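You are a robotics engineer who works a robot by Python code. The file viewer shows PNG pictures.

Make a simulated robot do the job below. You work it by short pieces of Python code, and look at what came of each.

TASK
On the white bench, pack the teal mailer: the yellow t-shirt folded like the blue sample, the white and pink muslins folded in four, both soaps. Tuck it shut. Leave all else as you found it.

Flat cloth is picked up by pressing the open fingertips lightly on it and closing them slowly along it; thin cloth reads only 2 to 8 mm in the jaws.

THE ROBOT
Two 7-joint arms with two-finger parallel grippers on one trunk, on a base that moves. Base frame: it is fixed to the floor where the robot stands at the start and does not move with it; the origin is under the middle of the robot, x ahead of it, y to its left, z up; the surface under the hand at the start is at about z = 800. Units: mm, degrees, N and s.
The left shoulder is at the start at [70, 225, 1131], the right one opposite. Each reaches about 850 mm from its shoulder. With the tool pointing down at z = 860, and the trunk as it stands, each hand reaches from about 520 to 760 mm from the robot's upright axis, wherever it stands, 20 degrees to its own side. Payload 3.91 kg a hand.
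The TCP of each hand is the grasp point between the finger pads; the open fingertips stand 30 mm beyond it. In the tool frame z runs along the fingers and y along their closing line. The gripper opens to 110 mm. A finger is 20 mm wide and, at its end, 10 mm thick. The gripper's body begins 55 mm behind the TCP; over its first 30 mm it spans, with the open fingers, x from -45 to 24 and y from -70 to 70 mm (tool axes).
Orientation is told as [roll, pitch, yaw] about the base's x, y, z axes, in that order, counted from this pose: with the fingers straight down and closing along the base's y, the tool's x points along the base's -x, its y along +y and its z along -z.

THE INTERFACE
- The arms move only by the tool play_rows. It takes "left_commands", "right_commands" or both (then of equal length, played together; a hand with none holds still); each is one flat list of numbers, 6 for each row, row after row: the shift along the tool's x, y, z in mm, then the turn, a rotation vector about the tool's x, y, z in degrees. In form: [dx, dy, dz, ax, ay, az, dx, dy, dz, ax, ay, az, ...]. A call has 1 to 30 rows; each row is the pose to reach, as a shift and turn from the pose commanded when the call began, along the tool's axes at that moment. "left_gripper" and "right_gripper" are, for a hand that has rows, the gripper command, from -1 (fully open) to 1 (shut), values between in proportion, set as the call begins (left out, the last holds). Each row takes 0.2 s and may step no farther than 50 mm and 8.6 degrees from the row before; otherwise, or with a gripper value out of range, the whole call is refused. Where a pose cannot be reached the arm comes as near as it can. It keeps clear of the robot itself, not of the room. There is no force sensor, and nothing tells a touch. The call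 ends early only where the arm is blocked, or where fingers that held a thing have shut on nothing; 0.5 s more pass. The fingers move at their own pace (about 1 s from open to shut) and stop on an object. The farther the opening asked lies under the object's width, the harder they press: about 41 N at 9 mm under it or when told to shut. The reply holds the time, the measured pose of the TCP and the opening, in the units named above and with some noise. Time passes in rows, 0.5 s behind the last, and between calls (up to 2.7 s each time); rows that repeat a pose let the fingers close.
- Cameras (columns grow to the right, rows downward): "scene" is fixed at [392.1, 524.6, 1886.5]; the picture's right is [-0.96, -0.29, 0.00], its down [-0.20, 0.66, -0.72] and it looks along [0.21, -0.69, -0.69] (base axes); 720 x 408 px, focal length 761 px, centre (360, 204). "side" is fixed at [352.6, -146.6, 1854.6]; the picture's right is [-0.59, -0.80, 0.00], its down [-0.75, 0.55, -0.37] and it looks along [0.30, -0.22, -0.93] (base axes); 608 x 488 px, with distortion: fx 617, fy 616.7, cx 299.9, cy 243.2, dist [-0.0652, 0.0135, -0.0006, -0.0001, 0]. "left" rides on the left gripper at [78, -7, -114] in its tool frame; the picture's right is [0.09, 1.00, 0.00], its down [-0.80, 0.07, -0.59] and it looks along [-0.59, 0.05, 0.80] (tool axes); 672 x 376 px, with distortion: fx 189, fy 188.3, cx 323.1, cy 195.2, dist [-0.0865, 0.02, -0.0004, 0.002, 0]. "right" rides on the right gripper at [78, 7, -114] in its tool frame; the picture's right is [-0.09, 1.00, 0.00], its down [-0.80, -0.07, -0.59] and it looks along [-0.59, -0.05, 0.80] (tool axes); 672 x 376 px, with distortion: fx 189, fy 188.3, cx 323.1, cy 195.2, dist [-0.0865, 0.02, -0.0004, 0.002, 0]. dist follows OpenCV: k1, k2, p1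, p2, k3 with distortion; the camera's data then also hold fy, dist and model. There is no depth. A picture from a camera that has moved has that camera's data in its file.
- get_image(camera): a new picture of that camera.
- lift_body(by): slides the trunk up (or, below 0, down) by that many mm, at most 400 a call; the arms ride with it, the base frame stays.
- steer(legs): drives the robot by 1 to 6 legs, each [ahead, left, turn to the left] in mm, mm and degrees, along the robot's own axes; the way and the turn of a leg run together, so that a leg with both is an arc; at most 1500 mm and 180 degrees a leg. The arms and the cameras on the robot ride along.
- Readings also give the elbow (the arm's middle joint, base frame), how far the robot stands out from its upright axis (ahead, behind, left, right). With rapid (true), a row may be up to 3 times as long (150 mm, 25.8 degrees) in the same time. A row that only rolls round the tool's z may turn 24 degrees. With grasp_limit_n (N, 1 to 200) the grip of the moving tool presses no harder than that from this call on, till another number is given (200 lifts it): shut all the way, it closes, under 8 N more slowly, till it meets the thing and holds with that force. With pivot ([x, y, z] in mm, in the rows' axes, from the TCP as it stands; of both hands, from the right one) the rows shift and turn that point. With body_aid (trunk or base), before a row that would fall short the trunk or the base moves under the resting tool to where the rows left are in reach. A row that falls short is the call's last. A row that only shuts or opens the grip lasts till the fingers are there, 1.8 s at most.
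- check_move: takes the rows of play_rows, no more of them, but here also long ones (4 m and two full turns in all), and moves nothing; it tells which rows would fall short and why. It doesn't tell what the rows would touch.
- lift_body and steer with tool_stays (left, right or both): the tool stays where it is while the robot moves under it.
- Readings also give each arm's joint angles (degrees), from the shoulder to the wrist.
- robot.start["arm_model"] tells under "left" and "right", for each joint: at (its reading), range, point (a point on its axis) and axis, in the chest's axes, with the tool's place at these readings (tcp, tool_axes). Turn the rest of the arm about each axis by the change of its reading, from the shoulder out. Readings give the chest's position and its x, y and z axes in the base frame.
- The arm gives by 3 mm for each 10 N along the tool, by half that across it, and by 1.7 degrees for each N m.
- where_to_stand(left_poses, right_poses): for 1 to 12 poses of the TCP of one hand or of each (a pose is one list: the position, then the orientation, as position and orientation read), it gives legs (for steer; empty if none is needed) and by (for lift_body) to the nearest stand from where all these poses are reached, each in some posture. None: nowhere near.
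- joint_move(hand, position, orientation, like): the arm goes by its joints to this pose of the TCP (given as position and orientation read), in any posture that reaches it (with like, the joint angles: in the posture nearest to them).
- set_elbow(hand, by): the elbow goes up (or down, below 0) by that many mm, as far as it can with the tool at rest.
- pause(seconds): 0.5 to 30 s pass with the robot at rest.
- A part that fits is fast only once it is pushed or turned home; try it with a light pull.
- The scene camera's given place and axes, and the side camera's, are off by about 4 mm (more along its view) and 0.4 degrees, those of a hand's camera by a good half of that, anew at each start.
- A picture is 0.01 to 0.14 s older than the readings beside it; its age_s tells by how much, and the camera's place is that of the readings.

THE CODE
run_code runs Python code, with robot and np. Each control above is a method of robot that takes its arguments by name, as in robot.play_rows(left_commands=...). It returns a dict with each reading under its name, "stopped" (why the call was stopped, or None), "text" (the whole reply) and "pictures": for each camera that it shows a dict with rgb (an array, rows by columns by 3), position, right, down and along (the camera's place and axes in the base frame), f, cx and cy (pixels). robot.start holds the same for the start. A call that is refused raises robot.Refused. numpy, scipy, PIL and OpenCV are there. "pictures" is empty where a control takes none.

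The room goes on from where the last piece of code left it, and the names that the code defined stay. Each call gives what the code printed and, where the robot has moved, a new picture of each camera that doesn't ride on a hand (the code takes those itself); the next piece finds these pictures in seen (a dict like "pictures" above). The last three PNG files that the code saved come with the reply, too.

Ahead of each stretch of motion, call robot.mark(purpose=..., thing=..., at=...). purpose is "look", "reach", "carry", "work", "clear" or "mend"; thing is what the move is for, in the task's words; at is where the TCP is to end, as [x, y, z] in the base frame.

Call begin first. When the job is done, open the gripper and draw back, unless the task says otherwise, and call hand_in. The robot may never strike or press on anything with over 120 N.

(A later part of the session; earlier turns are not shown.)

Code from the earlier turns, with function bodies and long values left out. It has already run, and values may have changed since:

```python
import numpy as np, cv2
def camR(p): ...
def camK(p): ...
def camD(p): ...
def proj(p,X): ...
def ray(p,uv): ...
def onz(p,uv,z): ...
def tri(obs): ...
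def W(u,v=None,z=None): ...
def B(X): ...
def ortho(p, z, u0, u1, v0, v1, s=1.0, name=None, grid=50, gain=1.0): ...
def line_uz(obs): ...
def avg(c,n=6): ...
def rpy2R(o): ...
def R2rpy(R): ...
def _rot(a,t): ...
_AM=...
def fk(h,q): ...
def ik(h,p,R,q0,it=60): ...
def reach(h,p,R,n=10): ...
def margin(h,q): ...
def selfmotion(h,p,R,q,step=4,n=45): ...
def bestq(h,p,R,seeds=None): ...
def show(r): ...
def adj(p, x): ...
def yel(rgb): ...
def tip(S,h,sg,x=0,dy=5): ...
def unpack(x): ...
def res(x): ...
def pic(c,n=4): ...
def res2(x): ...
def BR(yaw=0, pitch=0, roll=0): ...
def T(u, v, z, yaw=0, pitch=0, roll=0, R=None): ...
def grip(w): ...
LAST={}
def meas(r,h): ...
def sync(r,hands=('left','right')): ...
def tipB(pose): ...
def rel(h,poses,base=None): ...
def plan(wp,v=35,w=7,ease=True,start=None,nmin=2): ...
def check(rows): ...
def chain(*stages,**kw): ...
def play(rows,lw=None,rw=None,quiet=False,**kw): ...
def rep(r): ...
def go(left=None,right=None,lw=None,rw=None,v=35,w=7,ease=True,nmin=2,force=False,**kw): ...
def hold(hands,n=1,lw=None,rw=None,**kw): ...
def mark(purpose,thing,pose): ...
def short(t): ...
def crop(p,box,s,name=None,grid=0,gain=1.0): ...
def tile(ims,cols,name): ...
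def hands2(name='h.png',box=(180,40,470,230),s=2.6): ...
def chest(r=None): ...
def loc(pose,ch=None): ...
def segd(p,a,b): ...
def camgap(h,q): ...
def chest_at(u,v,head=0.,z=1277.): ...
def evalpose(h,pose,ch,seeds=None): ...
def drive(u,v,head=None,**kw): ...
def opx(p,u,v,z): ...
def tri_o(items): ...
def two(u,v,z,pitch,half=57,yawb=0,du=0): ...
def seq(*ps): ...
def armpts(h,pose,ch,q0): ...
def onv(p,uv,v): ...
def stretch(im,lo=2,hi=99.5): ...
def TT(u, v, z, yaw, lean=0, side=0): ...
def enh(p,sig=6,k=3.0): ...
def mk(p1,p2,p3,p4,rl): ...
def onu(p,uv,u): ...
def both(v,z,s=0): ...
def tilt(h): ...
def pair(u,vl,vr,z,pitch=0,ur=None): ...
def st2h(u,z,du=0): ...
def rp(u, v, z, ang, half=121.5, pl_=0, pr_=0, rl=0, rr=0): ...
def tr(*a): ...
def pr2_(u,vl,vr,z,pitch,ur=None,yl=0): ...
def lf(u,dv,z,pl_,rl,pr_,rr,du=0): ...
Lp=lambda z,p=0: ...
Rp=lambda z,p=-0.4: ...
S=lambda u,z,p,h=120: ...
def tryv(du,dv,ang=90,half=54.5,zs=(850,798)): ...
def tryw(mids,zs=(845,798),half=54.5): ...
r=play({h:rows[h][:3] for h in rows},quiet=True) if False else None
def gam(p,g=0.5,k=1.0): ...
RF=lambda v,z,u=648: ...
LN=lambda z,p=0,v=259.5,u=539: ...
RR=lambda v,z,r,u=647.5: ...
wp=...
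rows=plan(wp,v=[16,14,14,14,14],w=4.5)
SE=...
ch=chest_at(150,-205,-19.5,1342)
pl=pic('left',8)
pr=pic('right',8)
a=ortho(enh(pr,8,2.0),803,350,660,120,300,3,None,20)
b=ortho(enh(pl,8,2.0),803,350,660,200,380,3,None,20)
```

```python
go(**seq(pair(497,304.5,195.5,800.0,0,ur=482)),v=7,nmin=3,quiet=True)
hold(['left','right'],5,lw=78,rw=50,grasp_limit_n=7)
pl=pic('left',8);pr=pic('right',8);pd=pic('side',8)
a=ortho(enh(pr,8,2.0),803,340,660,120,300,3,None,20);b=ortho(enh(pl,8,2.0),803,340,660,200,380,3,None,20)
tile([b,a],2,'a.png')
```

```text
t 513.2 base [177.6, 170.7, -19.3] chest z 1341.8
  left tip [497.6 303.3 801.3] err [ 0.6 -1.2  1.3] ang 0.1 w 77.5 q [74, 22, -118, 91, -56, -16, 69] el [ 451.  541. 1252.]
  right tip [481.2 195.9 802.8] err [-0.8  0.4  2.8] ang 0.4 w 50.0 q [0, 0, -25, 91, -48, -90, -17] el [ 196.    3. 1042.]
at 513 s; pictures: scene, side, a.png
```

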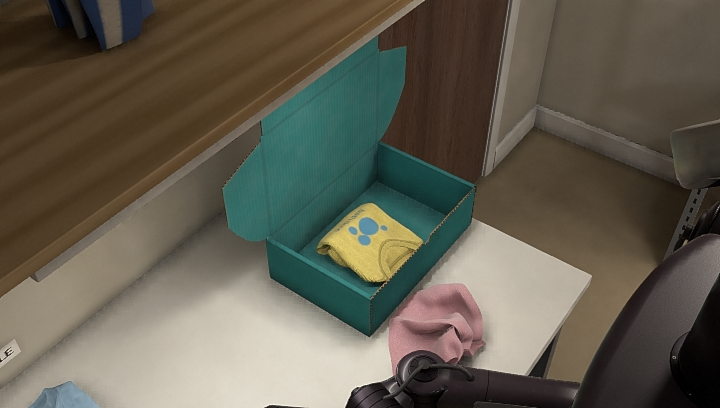

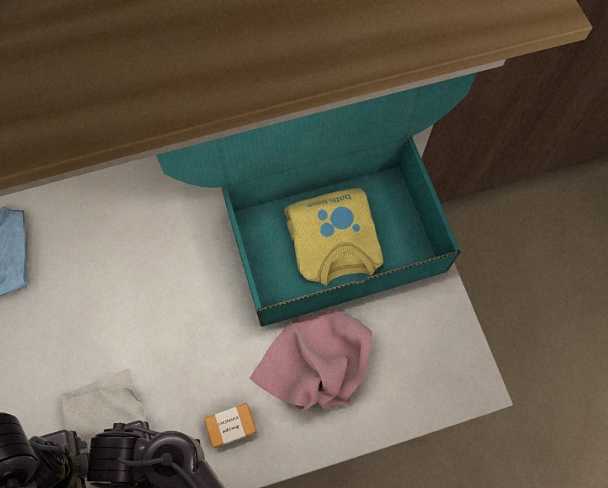

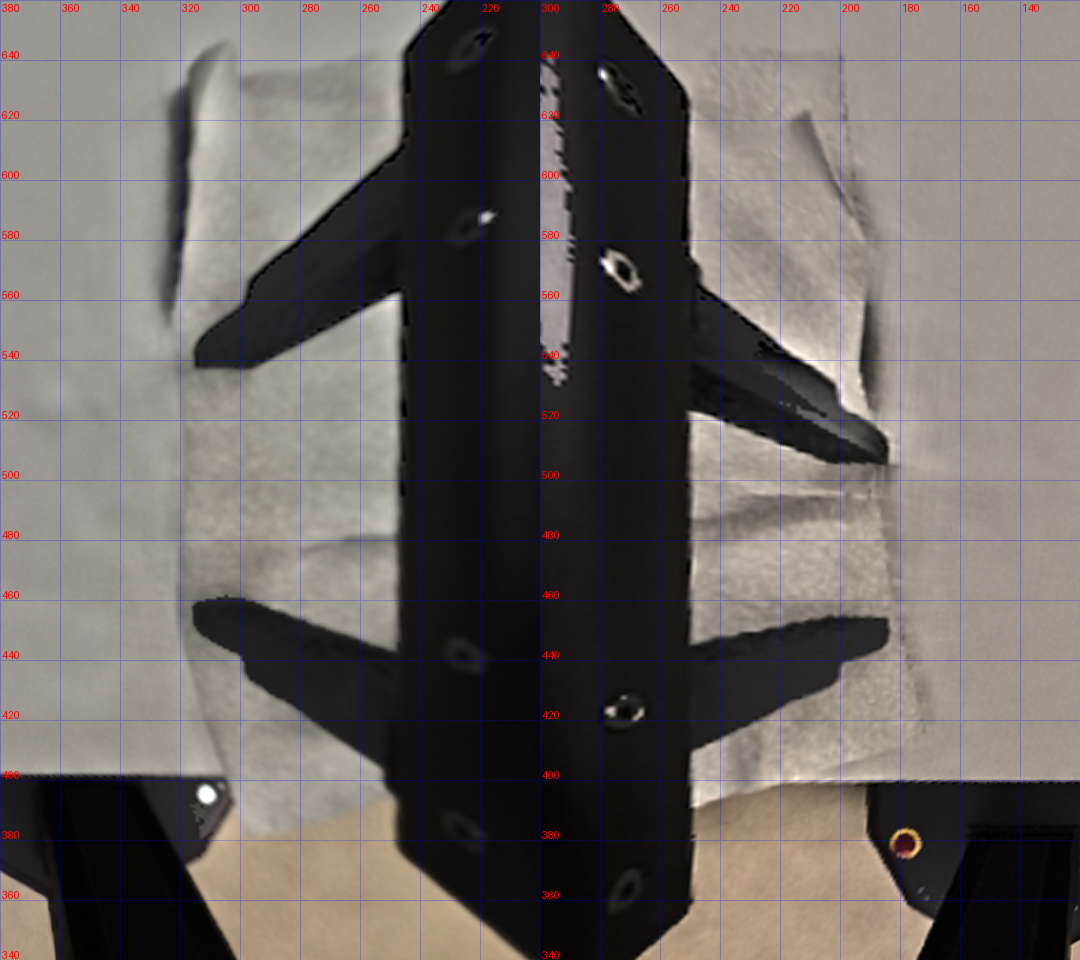

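```python
RQ=lambda u,v,z: T(u,v,z,yaw=90)
go(right=[RQ(480,195,816),RQ(468,194,817),RQ(462,194,809),RQ(462,194,799.5)],rw=8,v=[5,3,4,5],nmin=6,quiet=True)
go(left=[T(495,304.5,800,yaw=-90),T(482,304.5,800,yaw=-90)],right=[RQ(440,196,799.5),RQ(421,197,799.5)],v=9,nmin=5)
pl=pic('left',8);pr=pic('right',8);pd=pic('side',8)
a=ortho(enh(pr,8,2.0),803,340,660,120,300,3,None,20);b=ortho(enh(pl,8,2.0),803,340,660,200,380,3,None,20)
tile([b,a],2,'a.png')
```

```text
t 518.6 base [177.6, 170.7, -19.3] chest z 1341.8
  left tip [483.2 303.7 801.2] err [ 1.2 -0.8  1.2] ang 0.1 w 77.7 q [73, 22, -118, 94, -56, -18, 70] el [ 449.  544. 1250.]
  right tip [421.7 197.  802.1] err [0.7 0.  2.6] ang 0.4 w 8.0 q [-8, 5, -30, 100, -47, -90, -12] el [ 155.  -21. 1043.]
at 519 s; pictures: scene, side, a.png
```

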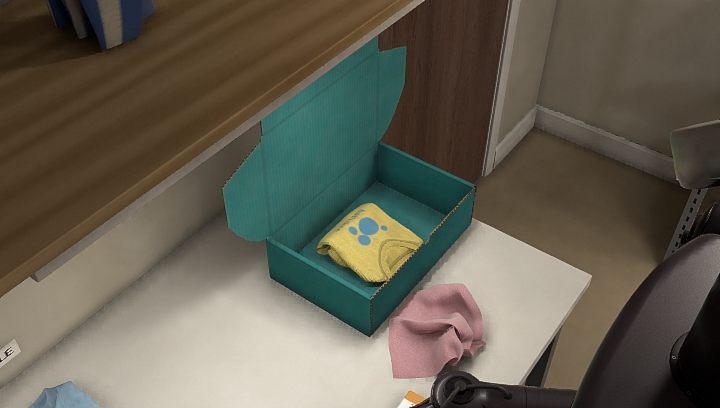

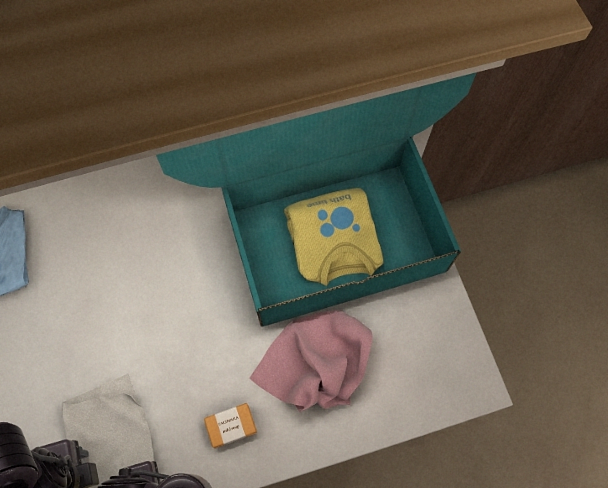

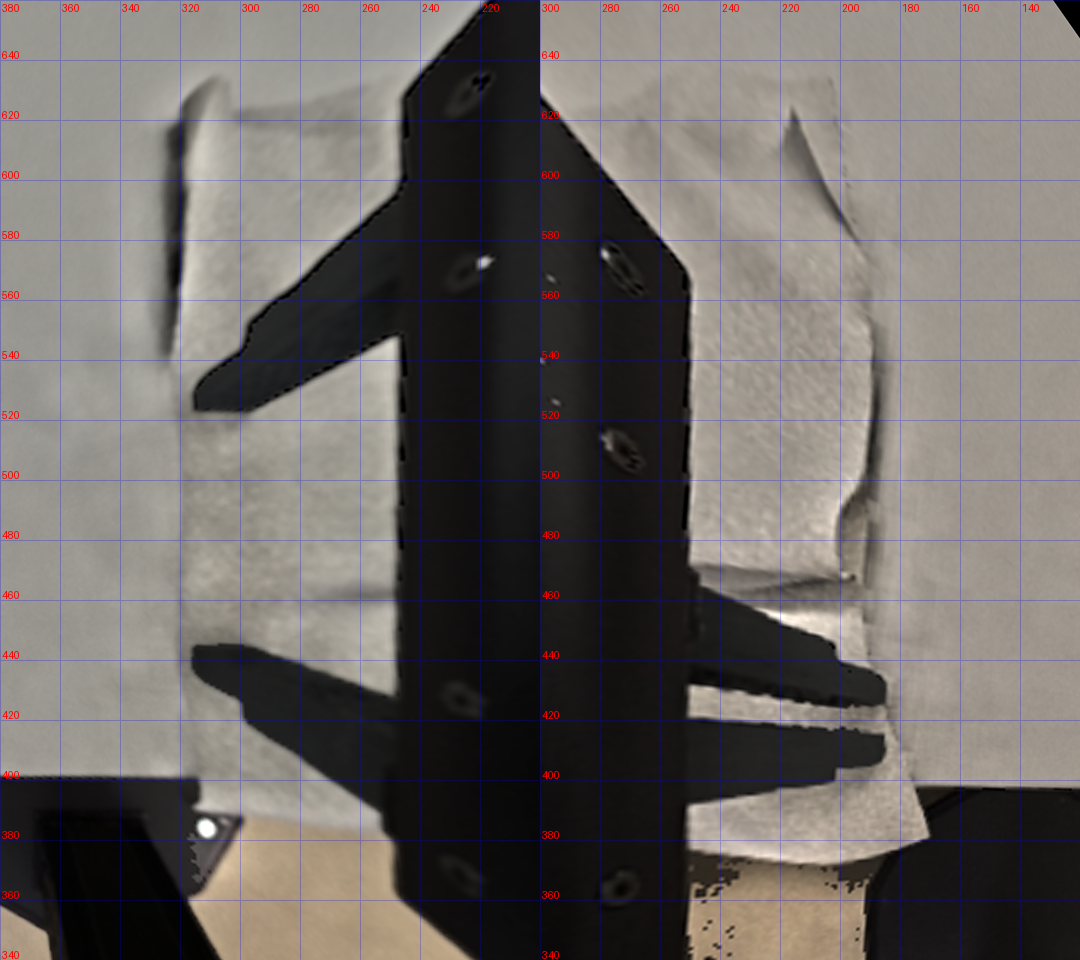

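```python
mark('reach','white muslin',two(345,247,828,48,56)['right'])
go(left=[T(481,304.5,815,yaw=-90),T(470,304,845,yaw=-90,pitch=5)],right=[T(421,197,816,yaw=90,pitch=1),T(430,194,845,yaw=90,pitch=8)],v=22,quiet=True)
drive(20,247,-19.5)
wp=seq(two(348,247,842,28,56),two(340,247,828,48,56))
rows=plan(wp,v=25,w=7); print(short(check(rows)))
```

```text
base uv [ 19.5 248.8] heading -19.6
t 521.5 base [101.4, 228.0, -19.6] chest z 1341.8
  left tip [380.9 328.6 845.5] err [0. 0. 0.] ang 0.0 w 77.7 q [77, 26, -116, 106, -61, -25, 78] el [ 360.  587. 1270.]
  right tip [339.9 218.7 845.1] err [0. 0. 0.] ang 0.0 w 8.2 q [-8, 10, -34, 110, -46, -91, -8] el [  64.  -20. 1045.]
every row is in reach
at 522 s; pictures: scene, side
```

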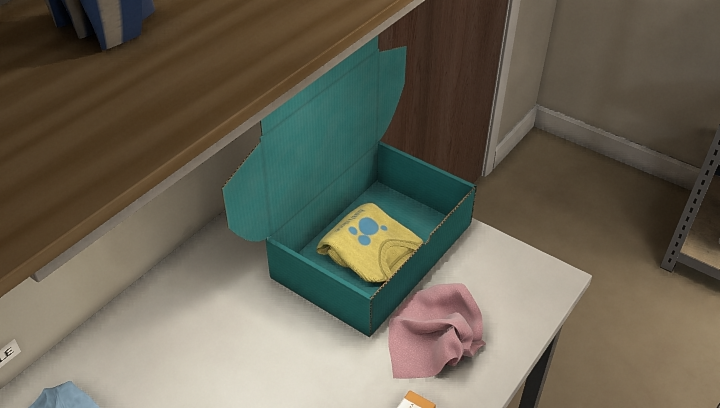

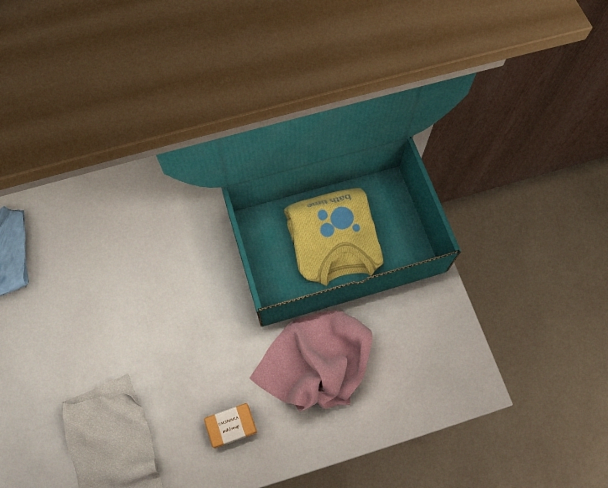

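```python
pl0=pic('left',8);pr0=pic('right',8)
play(rows,lw=64,rw=64)
pl=pic('left',12);pr=pic('right',12)
tile([crop(pl0,(240,110,440,240),2.8,grid=20),crop(pr0,(180,110,380,240),2.8,grid=20),crop(pl,(280,110,480,240),2.8,grid=20),crop(pr,(160,110,360,240),2.8,grid=20)],2,'a.png')
```

```text
t 524.4 base [101.6, 228.0, -19.6] chest z 1341.8
  left tip [340.3 303.7 828.2] err [0.3 0.7 0.2] ang 0.2 w 64.8 q [54, 13, -125, 105, -66, -93, 100] el [ 323.  526. 1157.]
  right tip [340.6 190.4 827.9] err [ 0.6 -0.6 -0.1] ang 0.0 w 63.6 q [65, 12, -146, 111, 7, -90, 47] el [ 351.  -27. 1201.]
at 524 s; pictures: scene, side, a.png
```

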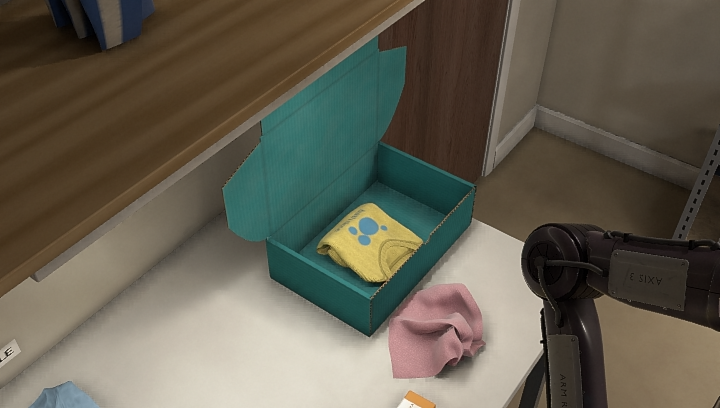

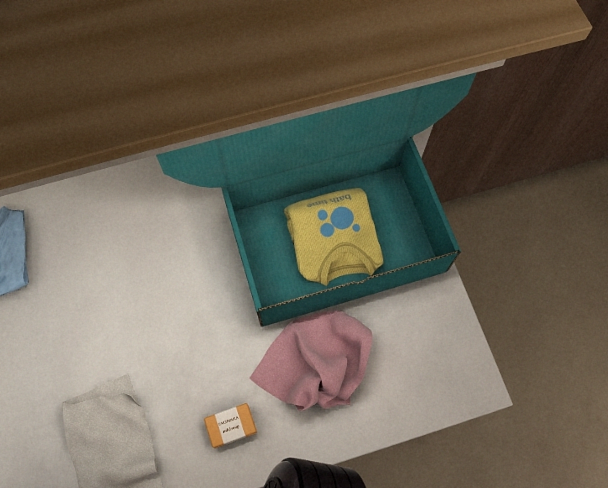

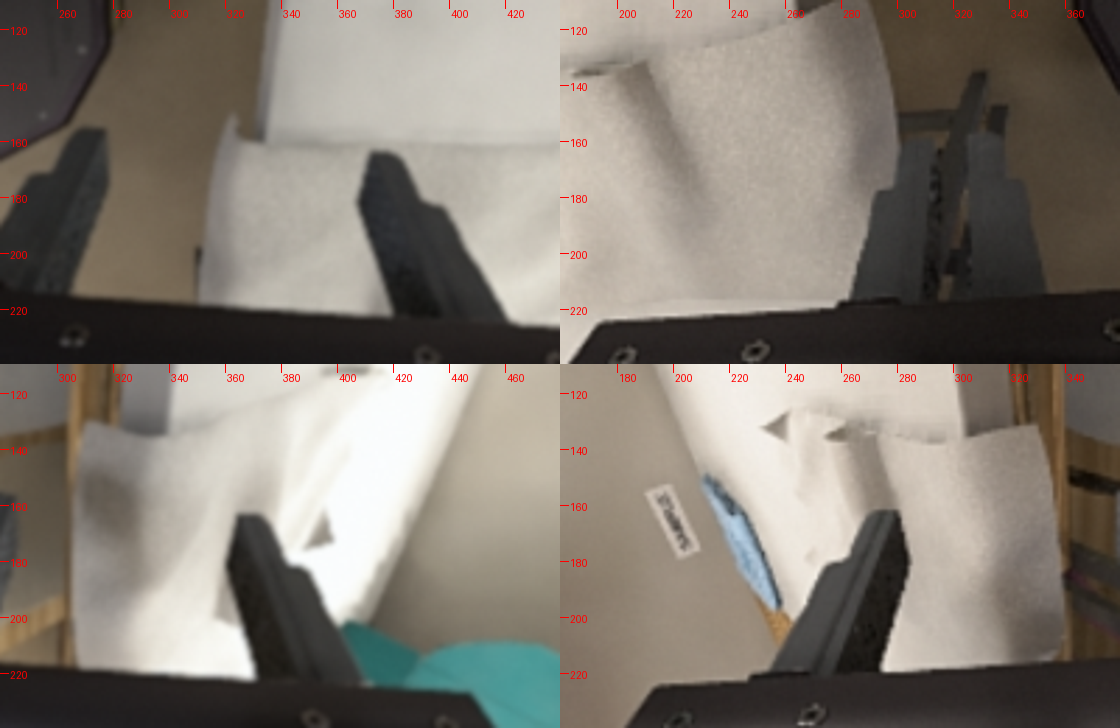

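```python
tr((pl0,(323,150.5)),(pl,(310,131)))
tr((pr0,(289,109)),(pr,(329,131.5)))
tile([crop(pr0,(240,90,330,190),5,grid=10),crop(pr,(280,110,370,210),5,grid=10),crop(pl0,(290,130,380,230),5,grid=10),crop(pl,(280,110,370,210),5,grid=10)],2,'a.png')
# edge points: intersect a ray of the first picture with the edge curve of the second
def onv_(p,uv,v): 
    o=B(p['position']); d=B(onz(p,uv,700))-o; t=(v-o[1])/d[1]; return o+t*d
for uv in [(316,165),(313,190),(311,210)]:
    for v in (300,280,260):
        X=onv_(pl0,uv,v); print('L',uv,v,X.round(),proj(pl,W(X)).round())
for uv in [(295,130),(299,155),(298,170)]:
    for v in (185,200,215,230):
        X=onv_(pr0,uv,v); print('R',uv,v,X.round(),proj(pr,W(X)).round())
```

```text
[390. 311. 762.] [0.3, 0.3] from hand 146
[379. 178. 779.] [1.4, 1.4] from hand 64
L (316, 165) 300 [380. 300. 782.] [316. 147.]
L (316, 165) 280 [384. 280. 744.] [296. 152.]
L (316, 165) 260 [387. 260. 706.] [281. 155.]
L (313, 190) 300 [374. 300. 835.] [351. 166.]
L (313, 190) 280 [376. 280. 807.] [329. 172.]
L (313, 190) 260 [379. 260. 779.] [311. 177.]
L (311, 210) 300 [371. 300. 865.] [377. 180.]
L (311, 210) 280 [373. 280. 843.] [353. 187.]
L (311, 210) 260 [374. 260. 820.] [334. 192.]
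R (295, 130) 185 [357. 185. 837.] [299. 163.]
R (295, 130) 200 [374. 200. 786.] [329. 155.]
R (295, 130) 215 [390. 215. 736.] [349. 150.]
R (295, 130) 230 [406. 230. 686.] [362. 146.]
R (299, 155) 185 [342. 185. 886.] [256. 196.]
R (299, 155) 200 [353. 200. 853.] [290. 187.]
R (299, 155) 215 [363. 215. 819.] [314. 182.]
R (299, 155) 230 [374. 230. 786.] [331. 178.]
R (298, 170) 185 [338. 185. 905.] [233. 211.]
R (298, 170) 200 [347. 200. 877.] [269. 203.]
R (298, 170) 215 [357. 215. 850.] [294. 198.]
R (298, 170) 230 [366. 230. 823.] [312. 194.]
at 524 s; pictures: a.png
```

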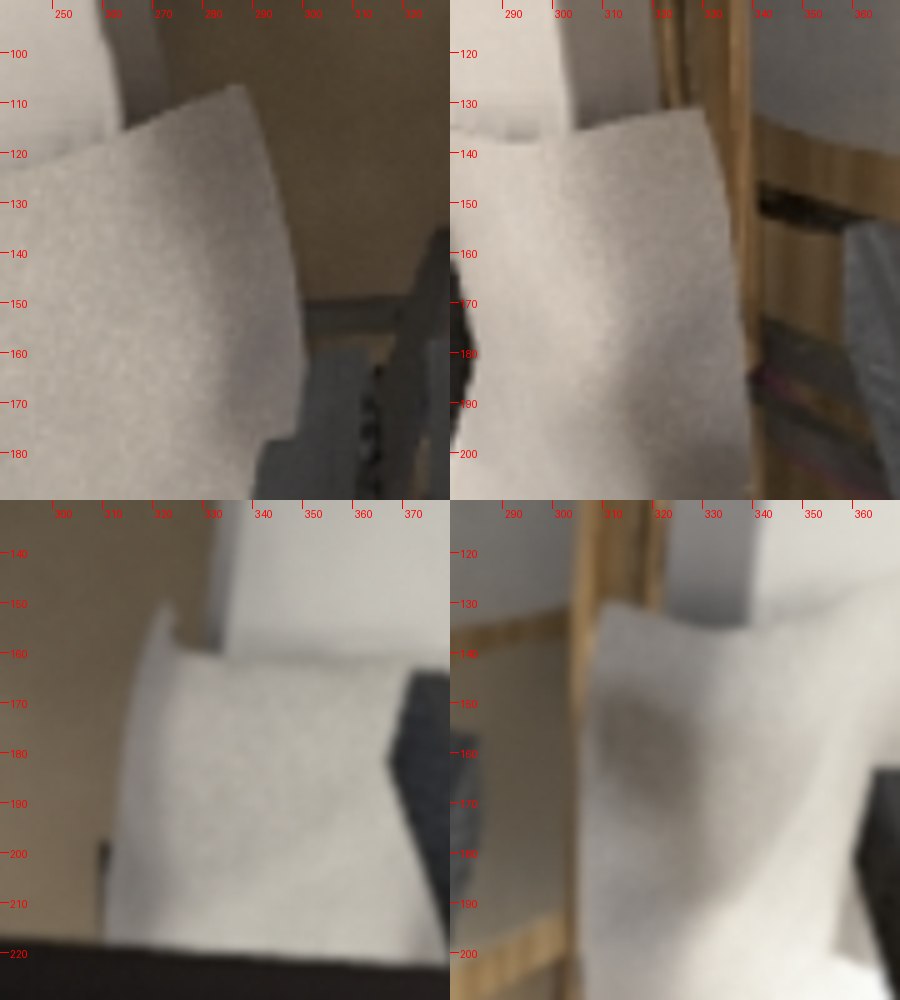

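```python
print(robot.start['arm_model']['left']['joints'][5] if 'joints' in robot.start['arm_model']['left'] else _AM['left']['rg'])
for p in (58,65,72):
    wp=seq(two(380,247,815,(48+p)/2,56),two(405,247,785,p,56),two(396,247,802,p,56),two(420,247,860,p-10,56))
    print(p,short(check(plan(wp,v=25,w=6)))[:200])
```

```text
[[ -66.  170.]
 [ -23.  147.]
 [-147.  147.]
 [   2.  144.]
 [ -84.   84.]
 [-115.  115.]
 [-172.  172.]]
58 every row is in reach
65 every row is in reach
72 right hand would fall short: row 4, 5 (row 4: the arm would meet the other arm; short by 5.0 mm and 1.0 degrees; another posture of the arm reaches the last pose)
at 524 s; pictures: scene, side
```

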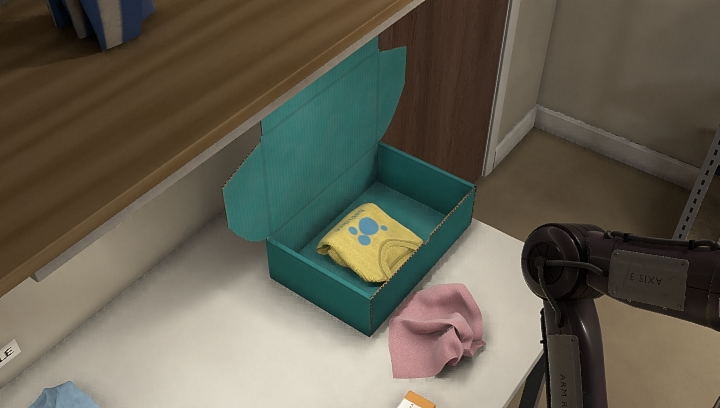

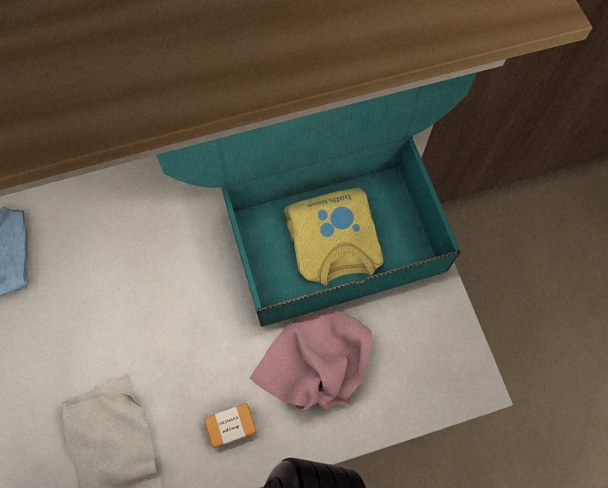

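```python
def up(uu,zz,p,w,hand,v):
    # pose whose upper fingertip (inner corner) is at uu,zz
    a=np.radians(p); return T(uu-w/2*np.cos(a),v,zz-w/2*np.sin(a),yaw=-90 if hand=='left' else 90,pitch=p)
def up2(ul,ur,zz,p,w=64,vl=299.5,vr=190): return {'left':up(ul,zz,p,w,'left',vl),'right':up(ur,zz,p,w,'right',vr)}
wp=seq(up2(395,402,826,51),up2(408,419,809,52),up2(409,420,799.5,52),up2(419,425,799.5,52),up2(431,431,799.5,52))
mark('work','white muslin',wp['right'][-1])
go(**wp,v=[18,12,5,7,7],w=5,grasp_limit_n=22)
pl=pic('left',12);pr=pic('right',12)
tile([crop(pl,(260,110,400,230),4,grid=10),crop(pr,(240,110,380,230),4,grid=10)],2,'a.png')
```

```text
t 527.2 base [101.6, 228.0, -19.7] chest z 1341.2
  left tip [411.2 300.2 775.1] err [-0.1  0.7  0.8] ang 0.2 w 64.9 q [64, -4, -146, 89, -48, -77, 104] el [ 354.  441. 1197.]
  right tip [411.2 189.7 776.3] err [-0.1 -0.3  2. ] ang 0.6 w 63.9 q [64, 5, -147, 93, -11, -80, 67] el [ 353.    5. 1195.]
at 527 s; pictures: scene, side, a.png
```

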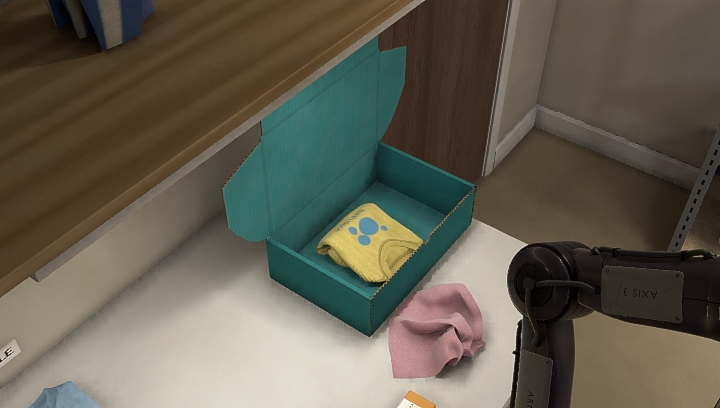

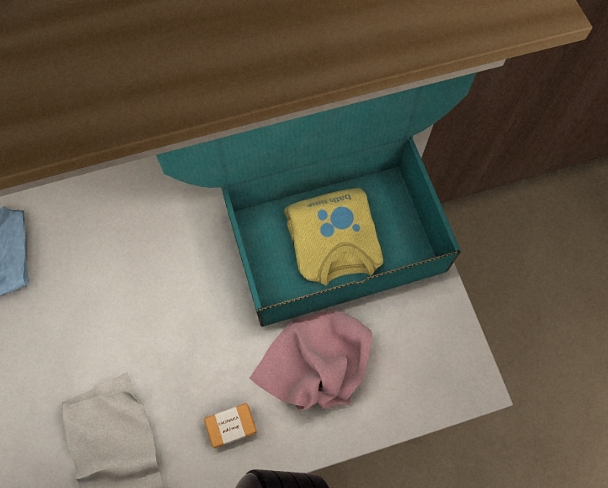

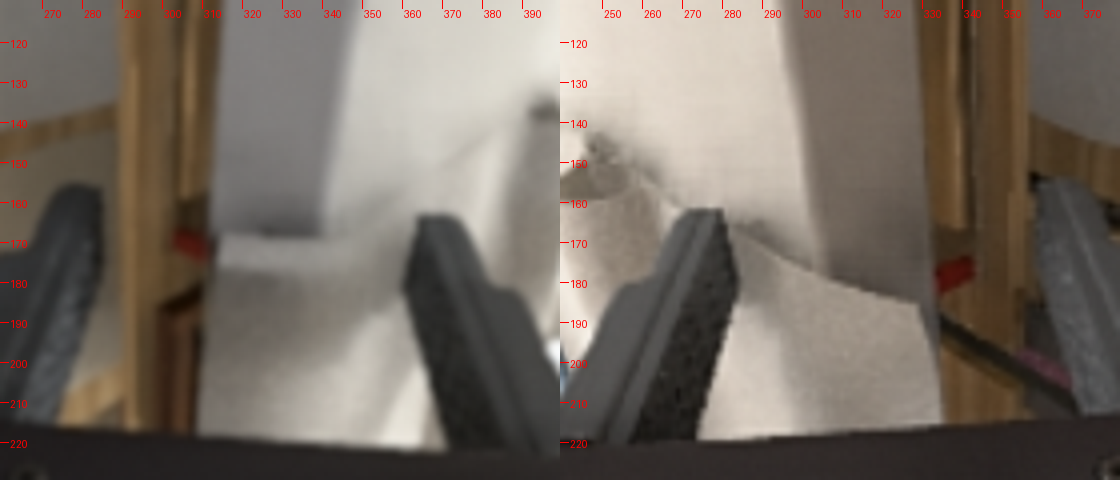

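```python
for v in (308,312,316): print('L',onv_(pl,(314.5,168),v).round(1), 'edge pt',onv_(pl,(340,168),v).round(1))
for v in (174,178,182,186): print('R',onv_(pr,(329,185.5),v).round(1),'side pt',onv_(pr,(305,178),v).round(1))
print(B(pl['position']).round(),B(pr['position']).round())
for z in (800,775): print(z,proj(pl,W(399,316,z)).round(),proj(pr,W(399,180,z)).round())
```

```text
L [398.4 308.  775.6] edge pt [413.7 308.  789.9]
L [392.6 312.  780.1] edge pt [407.1 312.  793.6]
L [386.9 316.  784.6] edge pt [400.5 316.  797.3]
R [369.  174.  799.2] side pt [387.4 174.  804.7]
R [373.9 178.  795.6] side pt [393.4 178.  801.5]
R [378.8 182.  792. ] side pt [399.4 182.  798.2]
R [383.7 186.  788.5] side pt [405.4 186.  795. ]
[293. 381. 857.] [292. 111. 856.]
800 [342. 170.] [303. 177.]
775 [315. 158.] [329. 165.]
at 527 s; pictures: none, as the robot has not moved
```

```python
def lo(uu,zz,p,w,hand,v):
    a=np.radians(p); return T(uu+w/2*np.cos(a),v,zz+w/2*np.sin(a),yaw=-90 if hand=='left' else 90,pitch=p)
def lo2(u,zz,p,w=64,vl=301,vr=191.5,ur=None): return {'left':lo(u,zz,p,w,'left',vl),'right':lo(u if ur is None else ur,zz,p,w,'right',vr)}
wp=seq(lo2(393,758,57),lo2(396,768,63),lo2(395.5,778,64),lo2(391,789,64,ur=394),lo2(387,797,64,ur=393),lo2(395,802,64))
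mark('reach','white muslin',wp['right'][-1])
go(**wp,v=7,w=4)
pl=pic('left',12);pr=pic('right',12)
tile([crop(pl,(250,110,390,230),4,grid=10),crop(pr,(250,110,390,230),4,grid=10)],2,'a.png')
```

```text
t 529.7 base [101.6, 228.0, -19.7] chest z 1341.5
  left tip [409.8 301.1 830.5] err [ 0.8  0.1 -0.2] ang 0.1 w 64.8 q [60, 4, -137, 94, -52, -98, 100] el [ 344.  481. 1178.]
  right tip [409.8 191.3 830.4] err [ 0.8 -0.2 -0.4] ang 0.3 w 63.6 q [64, 4, -143, 97, -35, -96, 87] el [ 353.   14. 1194.]
at 530 s; pictures: scene, side, a.png
```

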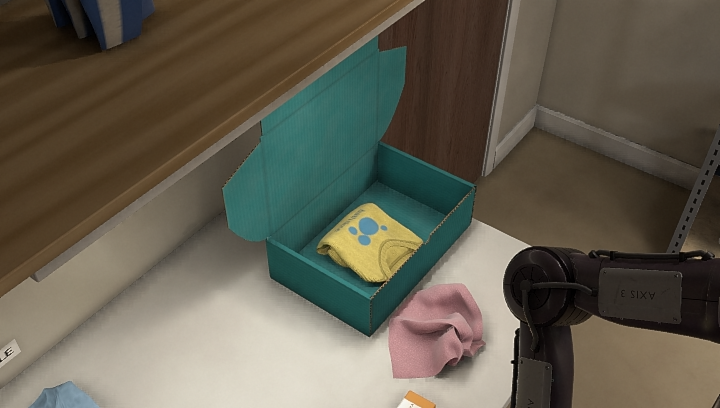

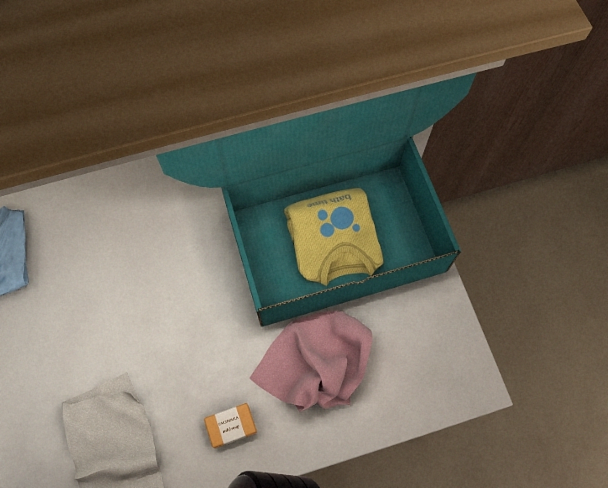

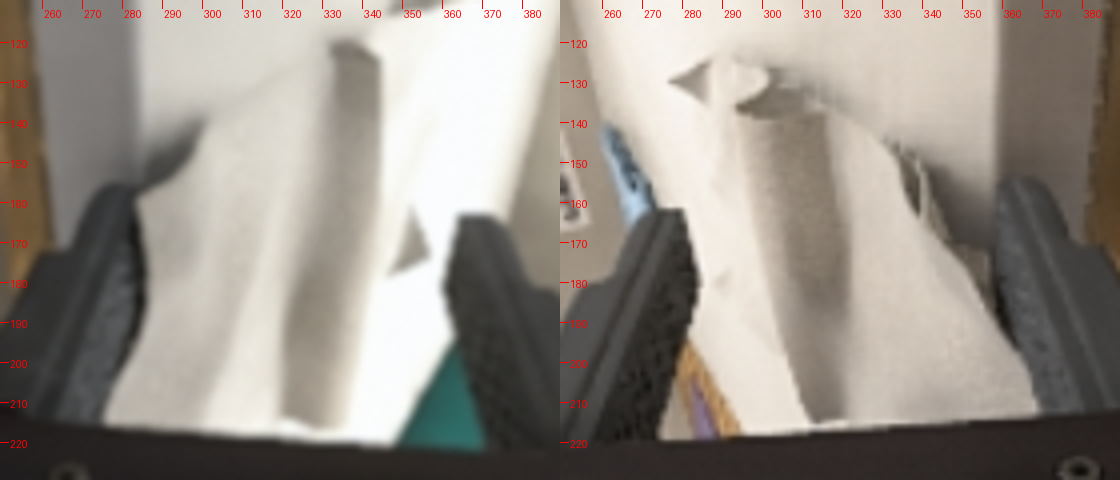

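```python
from PIL import ImageDraw
def overlay(p,h,box,s,w):
    im=crop(p,box,s,grid=10); d=ImageDraw.Draw(im); P,R=meas(LAST['r'],h)
    for sg in (-1,1):
        for zz,col in ((30,(255,0,0)),(20,(255,255,0)),(10,(0,255,0))):
            pts=[proj(p,P+R@np.array([x,sg*w/2,zz])) for x in (-10,10)]
            d.line([((q[0]-box[0]+.5)*s,(q[1]-box[1]+.5)*s) for q in pts],fill=col)
    return im
pl=pic('left',24);pr=pic('right',24)
tile([overlay(pl,'left',(260,130,330,225),8,64.8),overlay(pr,'right',(315,130,385,225),8,63.6)],2,'a.png')
for uv in [(335,150),(348,172),(358,188),(368,210)]:
    print(uv,[ (z,B(onz(pr,uv,z))[:2].round().tolist()) for z in (802,810,818)])
for uv in [(284,158),(286,185),(276,212),(299,140)]:
    print(uv,[ (z,B(onz(pl,uv,z))[:2].round().tolist()) for z in (802,810,818)])
```

```text
(335, 150) [(802, [434.0, 188.0]), (810, [419.0, 181.0]), (818, [404.0, 173.0])]
(348, 172) [(802, [411.0, 202.0]), (810, [398.0, 193.0]), (818, [385.0, 185.0])]
(358, 188) [(802, [394.0, 211.0]), (810, [383.0, 202.0]), (818, [372.0, 192.0])]
(368, 210) [(802, [378.0, 226.0]), (810, [369.0, 215.0]), (818, [359.0, 204.0])]
(284, 158) [(802, [393.0, 312.0]), (810, [382.0, 319.0]), (818, [371.0, 325.0])]
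(286, 185) [(802, [395.0, 284.0]), (810, [384.0, 294.0]), (818, [373.0, 303.0])]
(276, 212) [(802, [378.0, 264.0]), (810, [368.0, 275.0]), (818, [359.0, 286.0])]
(299, 140) [(802, [416.0, 320.0]), (810, [403.0, 326.0]), (818, [390.0, 332.0])]
at 530 s; pictures: a.png
```

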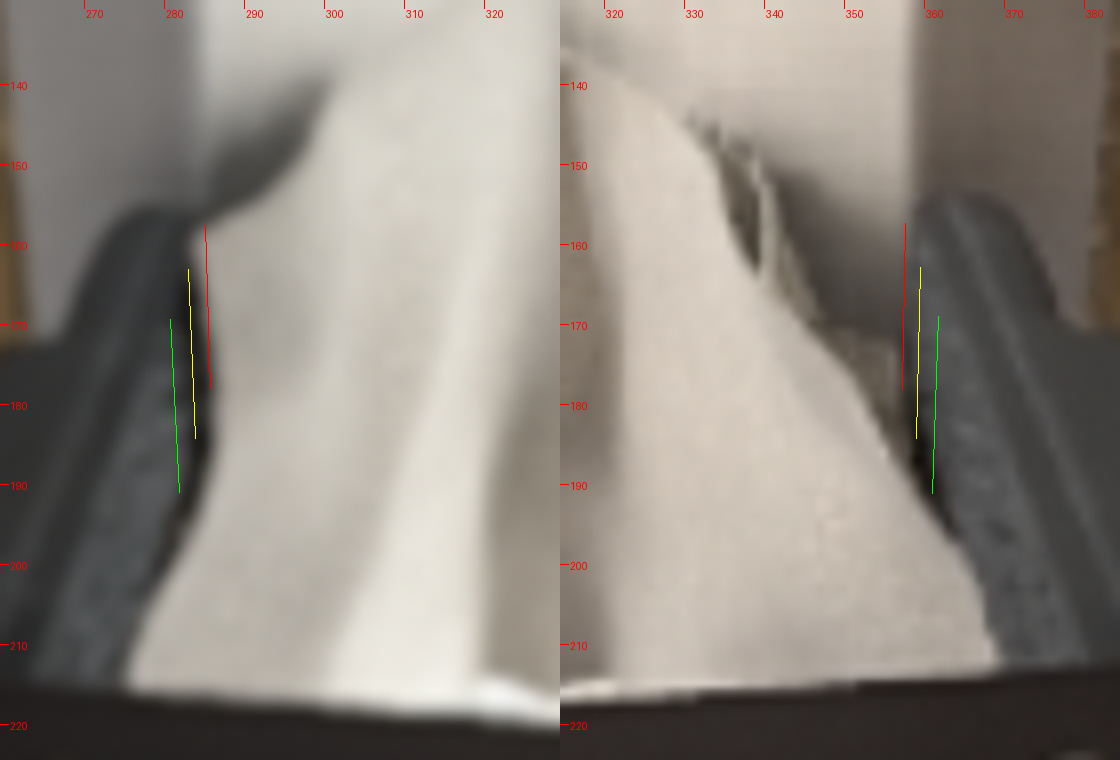

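```python
C=lambda u,z,p,vl=301,vr=192.5: {'left':T(u,vl,z,yaw=-90,pitch=p),'right':T(u,vr,z,yaw=90,pitch=p)}
rows=plan(seq(C(403,818,64),C(398,806,64)),v=9,nmin=5,ease=False)
rows={h:rows[h]+[rows[h][-1]]*3 for h in rows}
play(rows,lw=0,rw=0,grasp_limit_n=15)
pl=pic('left',24);pr=pic('right',24)
tile([overlay(pl,'left',(290,130,360,225),8,2),overlay(pr,'right',(285,130,355,225),8,2)],2,'a.png')
```

```text
t 532.2 base [101.6, 228.0, -19.7] chest z 1341.5
  left tip [398.1 300.7 806.1] err [ 0.1 -0.3  0.1] ang 0.2 w 32.5 q [57, 1, -141, 89, -50, -97, 101] el [ 335.  465. 1165.]
  right tip [398.4 192.6 806.1] err [0.4 0.1 0.1] ang 0.1 w 33.7 q [60, 1, -146, 92, -33, -96, 89] el [ 343.   29. 1178.]
at 534 s; pictures: scene, side, a.png
```

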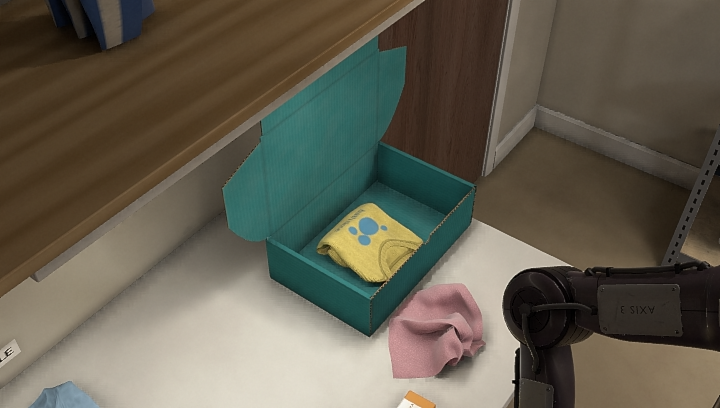

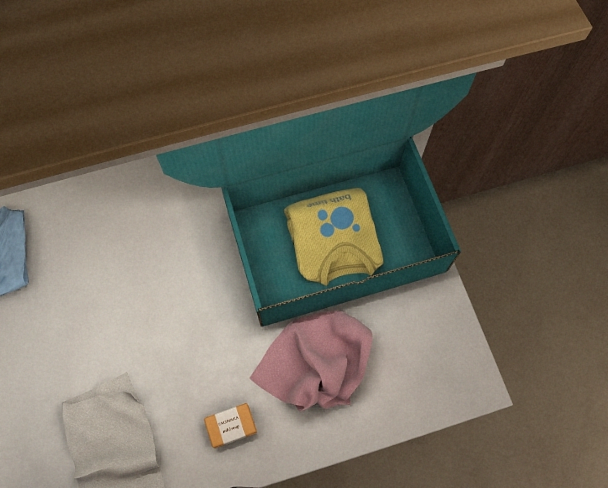

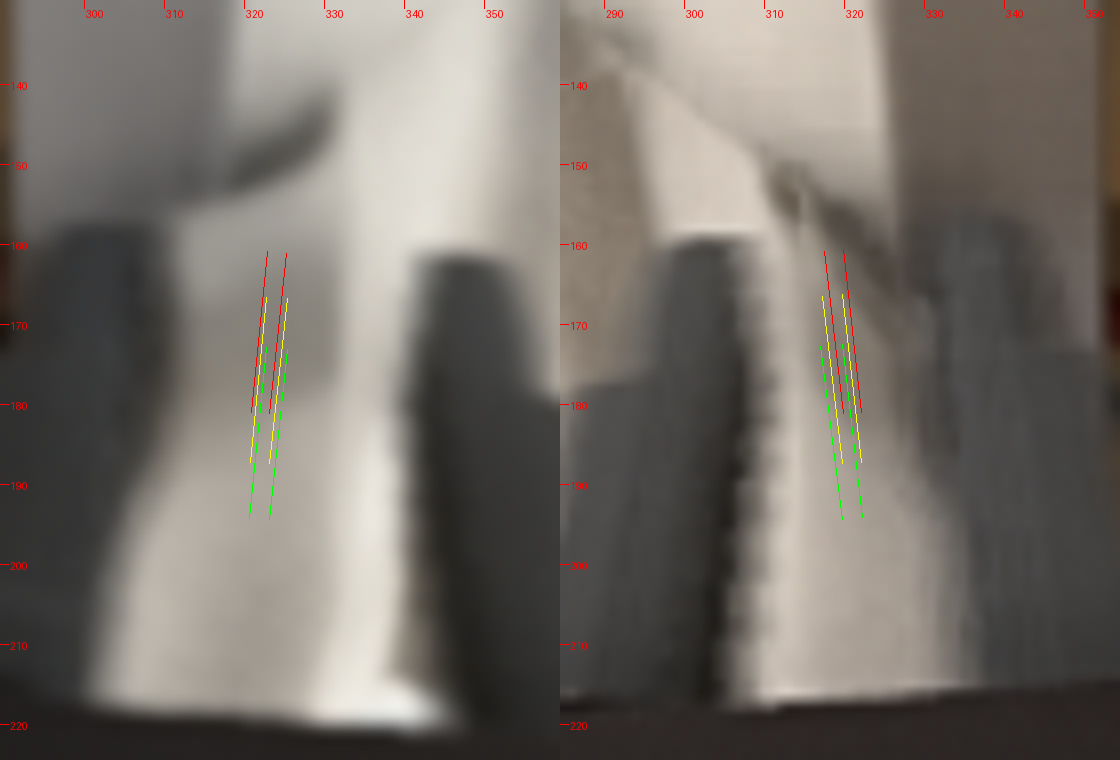

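```python
r=robot.get_image(camera='left'); print(r['t'],r['left_gripper_width'],r['right_gripper_width'])
pl=pic('left',24);pr=pic('right',24)
r=robot.get_image(camera='left'); print(r['t'],r['left_gripper_width'],r['right_gripper_width'])
tile([crop(pl,(290,130,360,225),8,grid=10),crop(pr,(285,130,355,225),8,grid=10)],2,'a.png')
```

```text
Traceback (most recent call last):
  File "code227", line 1, in <module>
    r=robot.get_image(camera='left'); print(r['t'],r['left_gripper_width'],r['right_gripper_width'])
                                            ~^^^^^
KeyError: 't'
at 534 s; pictures: none, as the robot has not moved
```

```python
pl=pic('left',24);pr=pic('right',24)
tile([crop(pl,(290,130,360,225),8,grid=10),crop(pr,(285,130,355,225),8,grid=10)],2,'a.png')
```

```text
at 534 s; pictures: a.png
```

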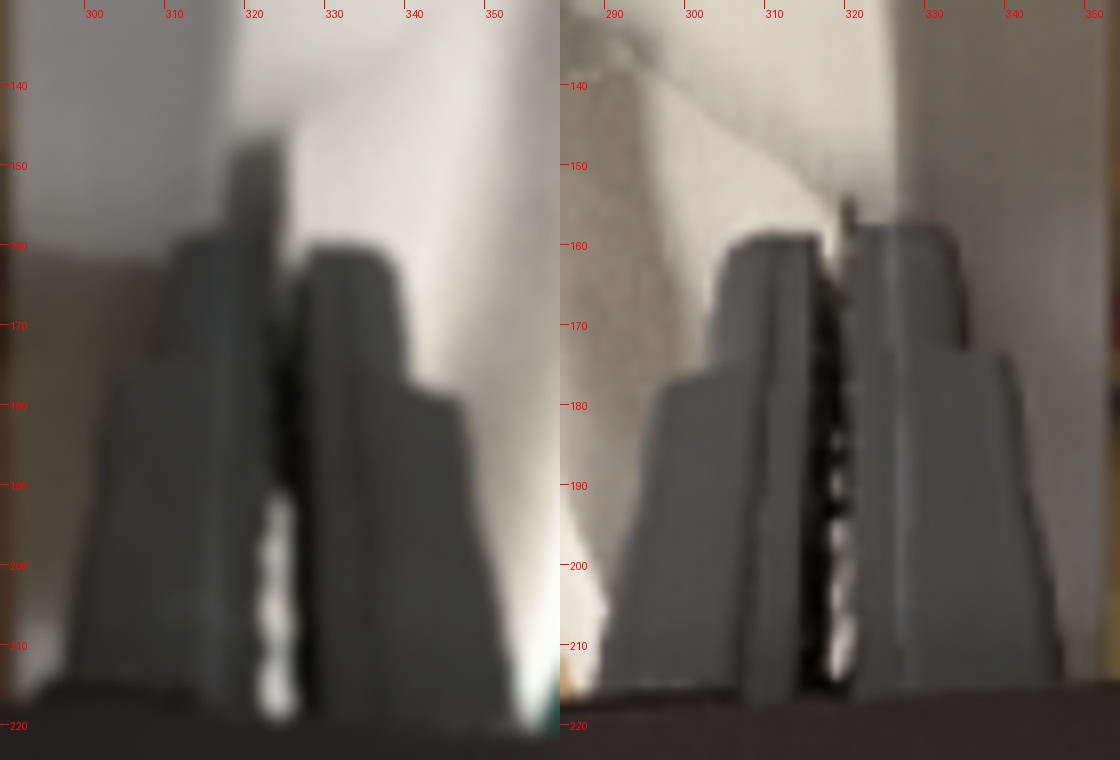

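```python
hold(['left','right'],2,lw=0,rw=0,grasp_limit_n=22)
wp=seq(C(404,830,60),C(440,900,50),C(500,990,42),C(560,1090,38))
rows=plan(wp,v=[14,26,32,32],w=5); print(len(rows['left']),short(check(rows)))
mark('carry','white muslin',wp['right'][-1])
play(rows)
pl=pic('left',12);pr=pic('right',12);pd=pic('side',8);ps=pic('scene',8)
tile([crop(enh(pl,8,2),(230,90,390,230),3.5,grid=20),crop(enh(pr,8,2),(260,90,420,230),3.5,grid=20)],2,'a.png')
```

```text
t 534.8 base [101.6, 228.0, -19.6] chest z 1341.5
  left tip [398.4 301.2 806.1] err [0.4 0.2 0.1] ang 0.1 w 2.4 q [57, 1, -141, 89, -50, -97, 101] el [ 335.  465. 1166.]
  right tip [398.2 192.2 806.7] err [ 0.2 -0.3  0.7] ang 0.4 w 2.4 q [60, 1, -145, 92, -33, -96, 88] el [ 342.   29. 1177.]
14 every row is in reach
t 539.3 base [101.6, 228.0, -19.7] chest z 1341.9
  left tip [ 560.1  301.5 1090.2] err [0.1 0.5 0.2] ang 0.3 w 2.4 q [106, 24, -108, 113, -72, -29, 88] el [ 365.  575. 1416.]
  right tip [ 559.8  192.1 1089.3] err [-0.2 -0.4 -0.7] ang 0.2 w 2.4 q [106, 23, -109, 113, -72, -29, 88] el [ 364.  -80. 1416.]
at 541 s; pictures: scene, side, a.png
```

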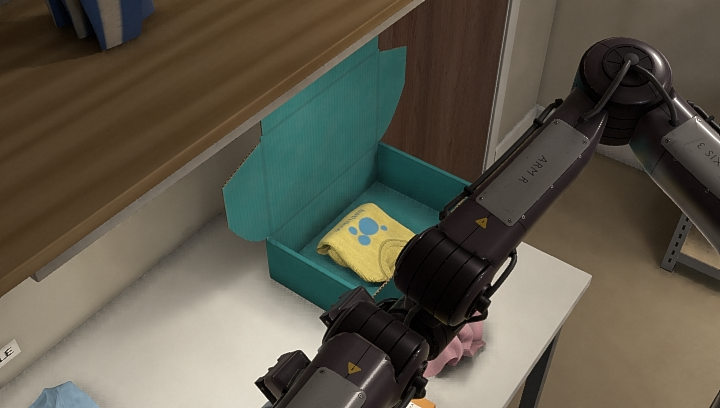

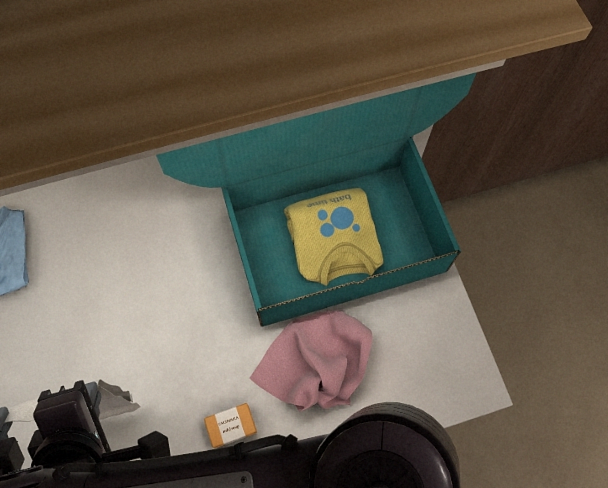

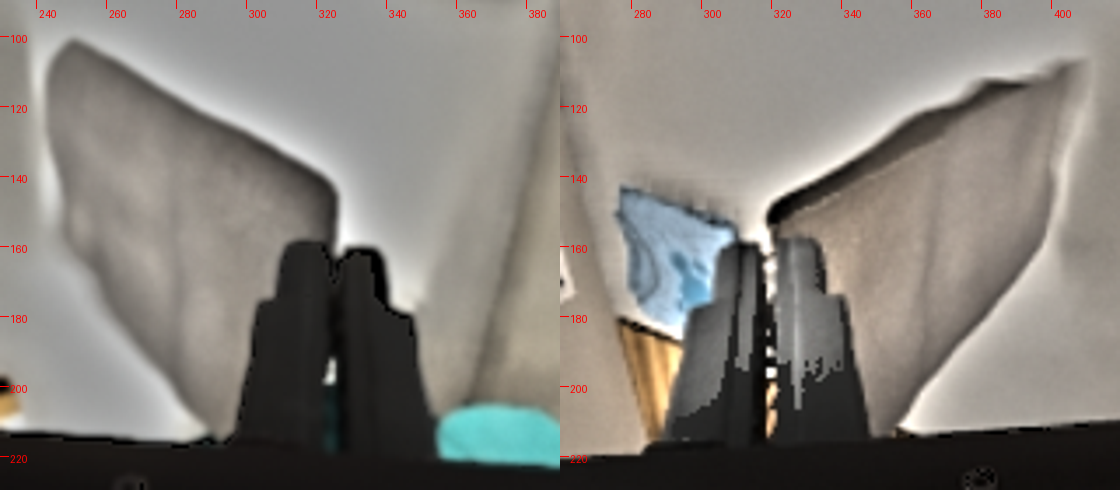

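```python
tile([crop(enh(pl,6,2),(230,90,310,180),7,grid=10),crop(enh(pr,6,2),(345,90,425,180),7,grid=10)],2,'a.png')
crop(enh(pd,6,2),(0,360,170,440),6,'b.png',grid=10)
tr((pl,(251,101)),(pr,(399,157)))
tr((pr,(410,107)),(pl,(246,153)))
tr((pr,(410,107)),(pd,(139,406)))
```

```text
[591. 305. 804.] [12.5, 12.5] from hand 309
[576. 198. 799.] [4.1, 4.1] from hand 291
[597. 218. 708.] [0.4, 0.4] from hand 384
at 541 s; pictures: a.png, b.png
```

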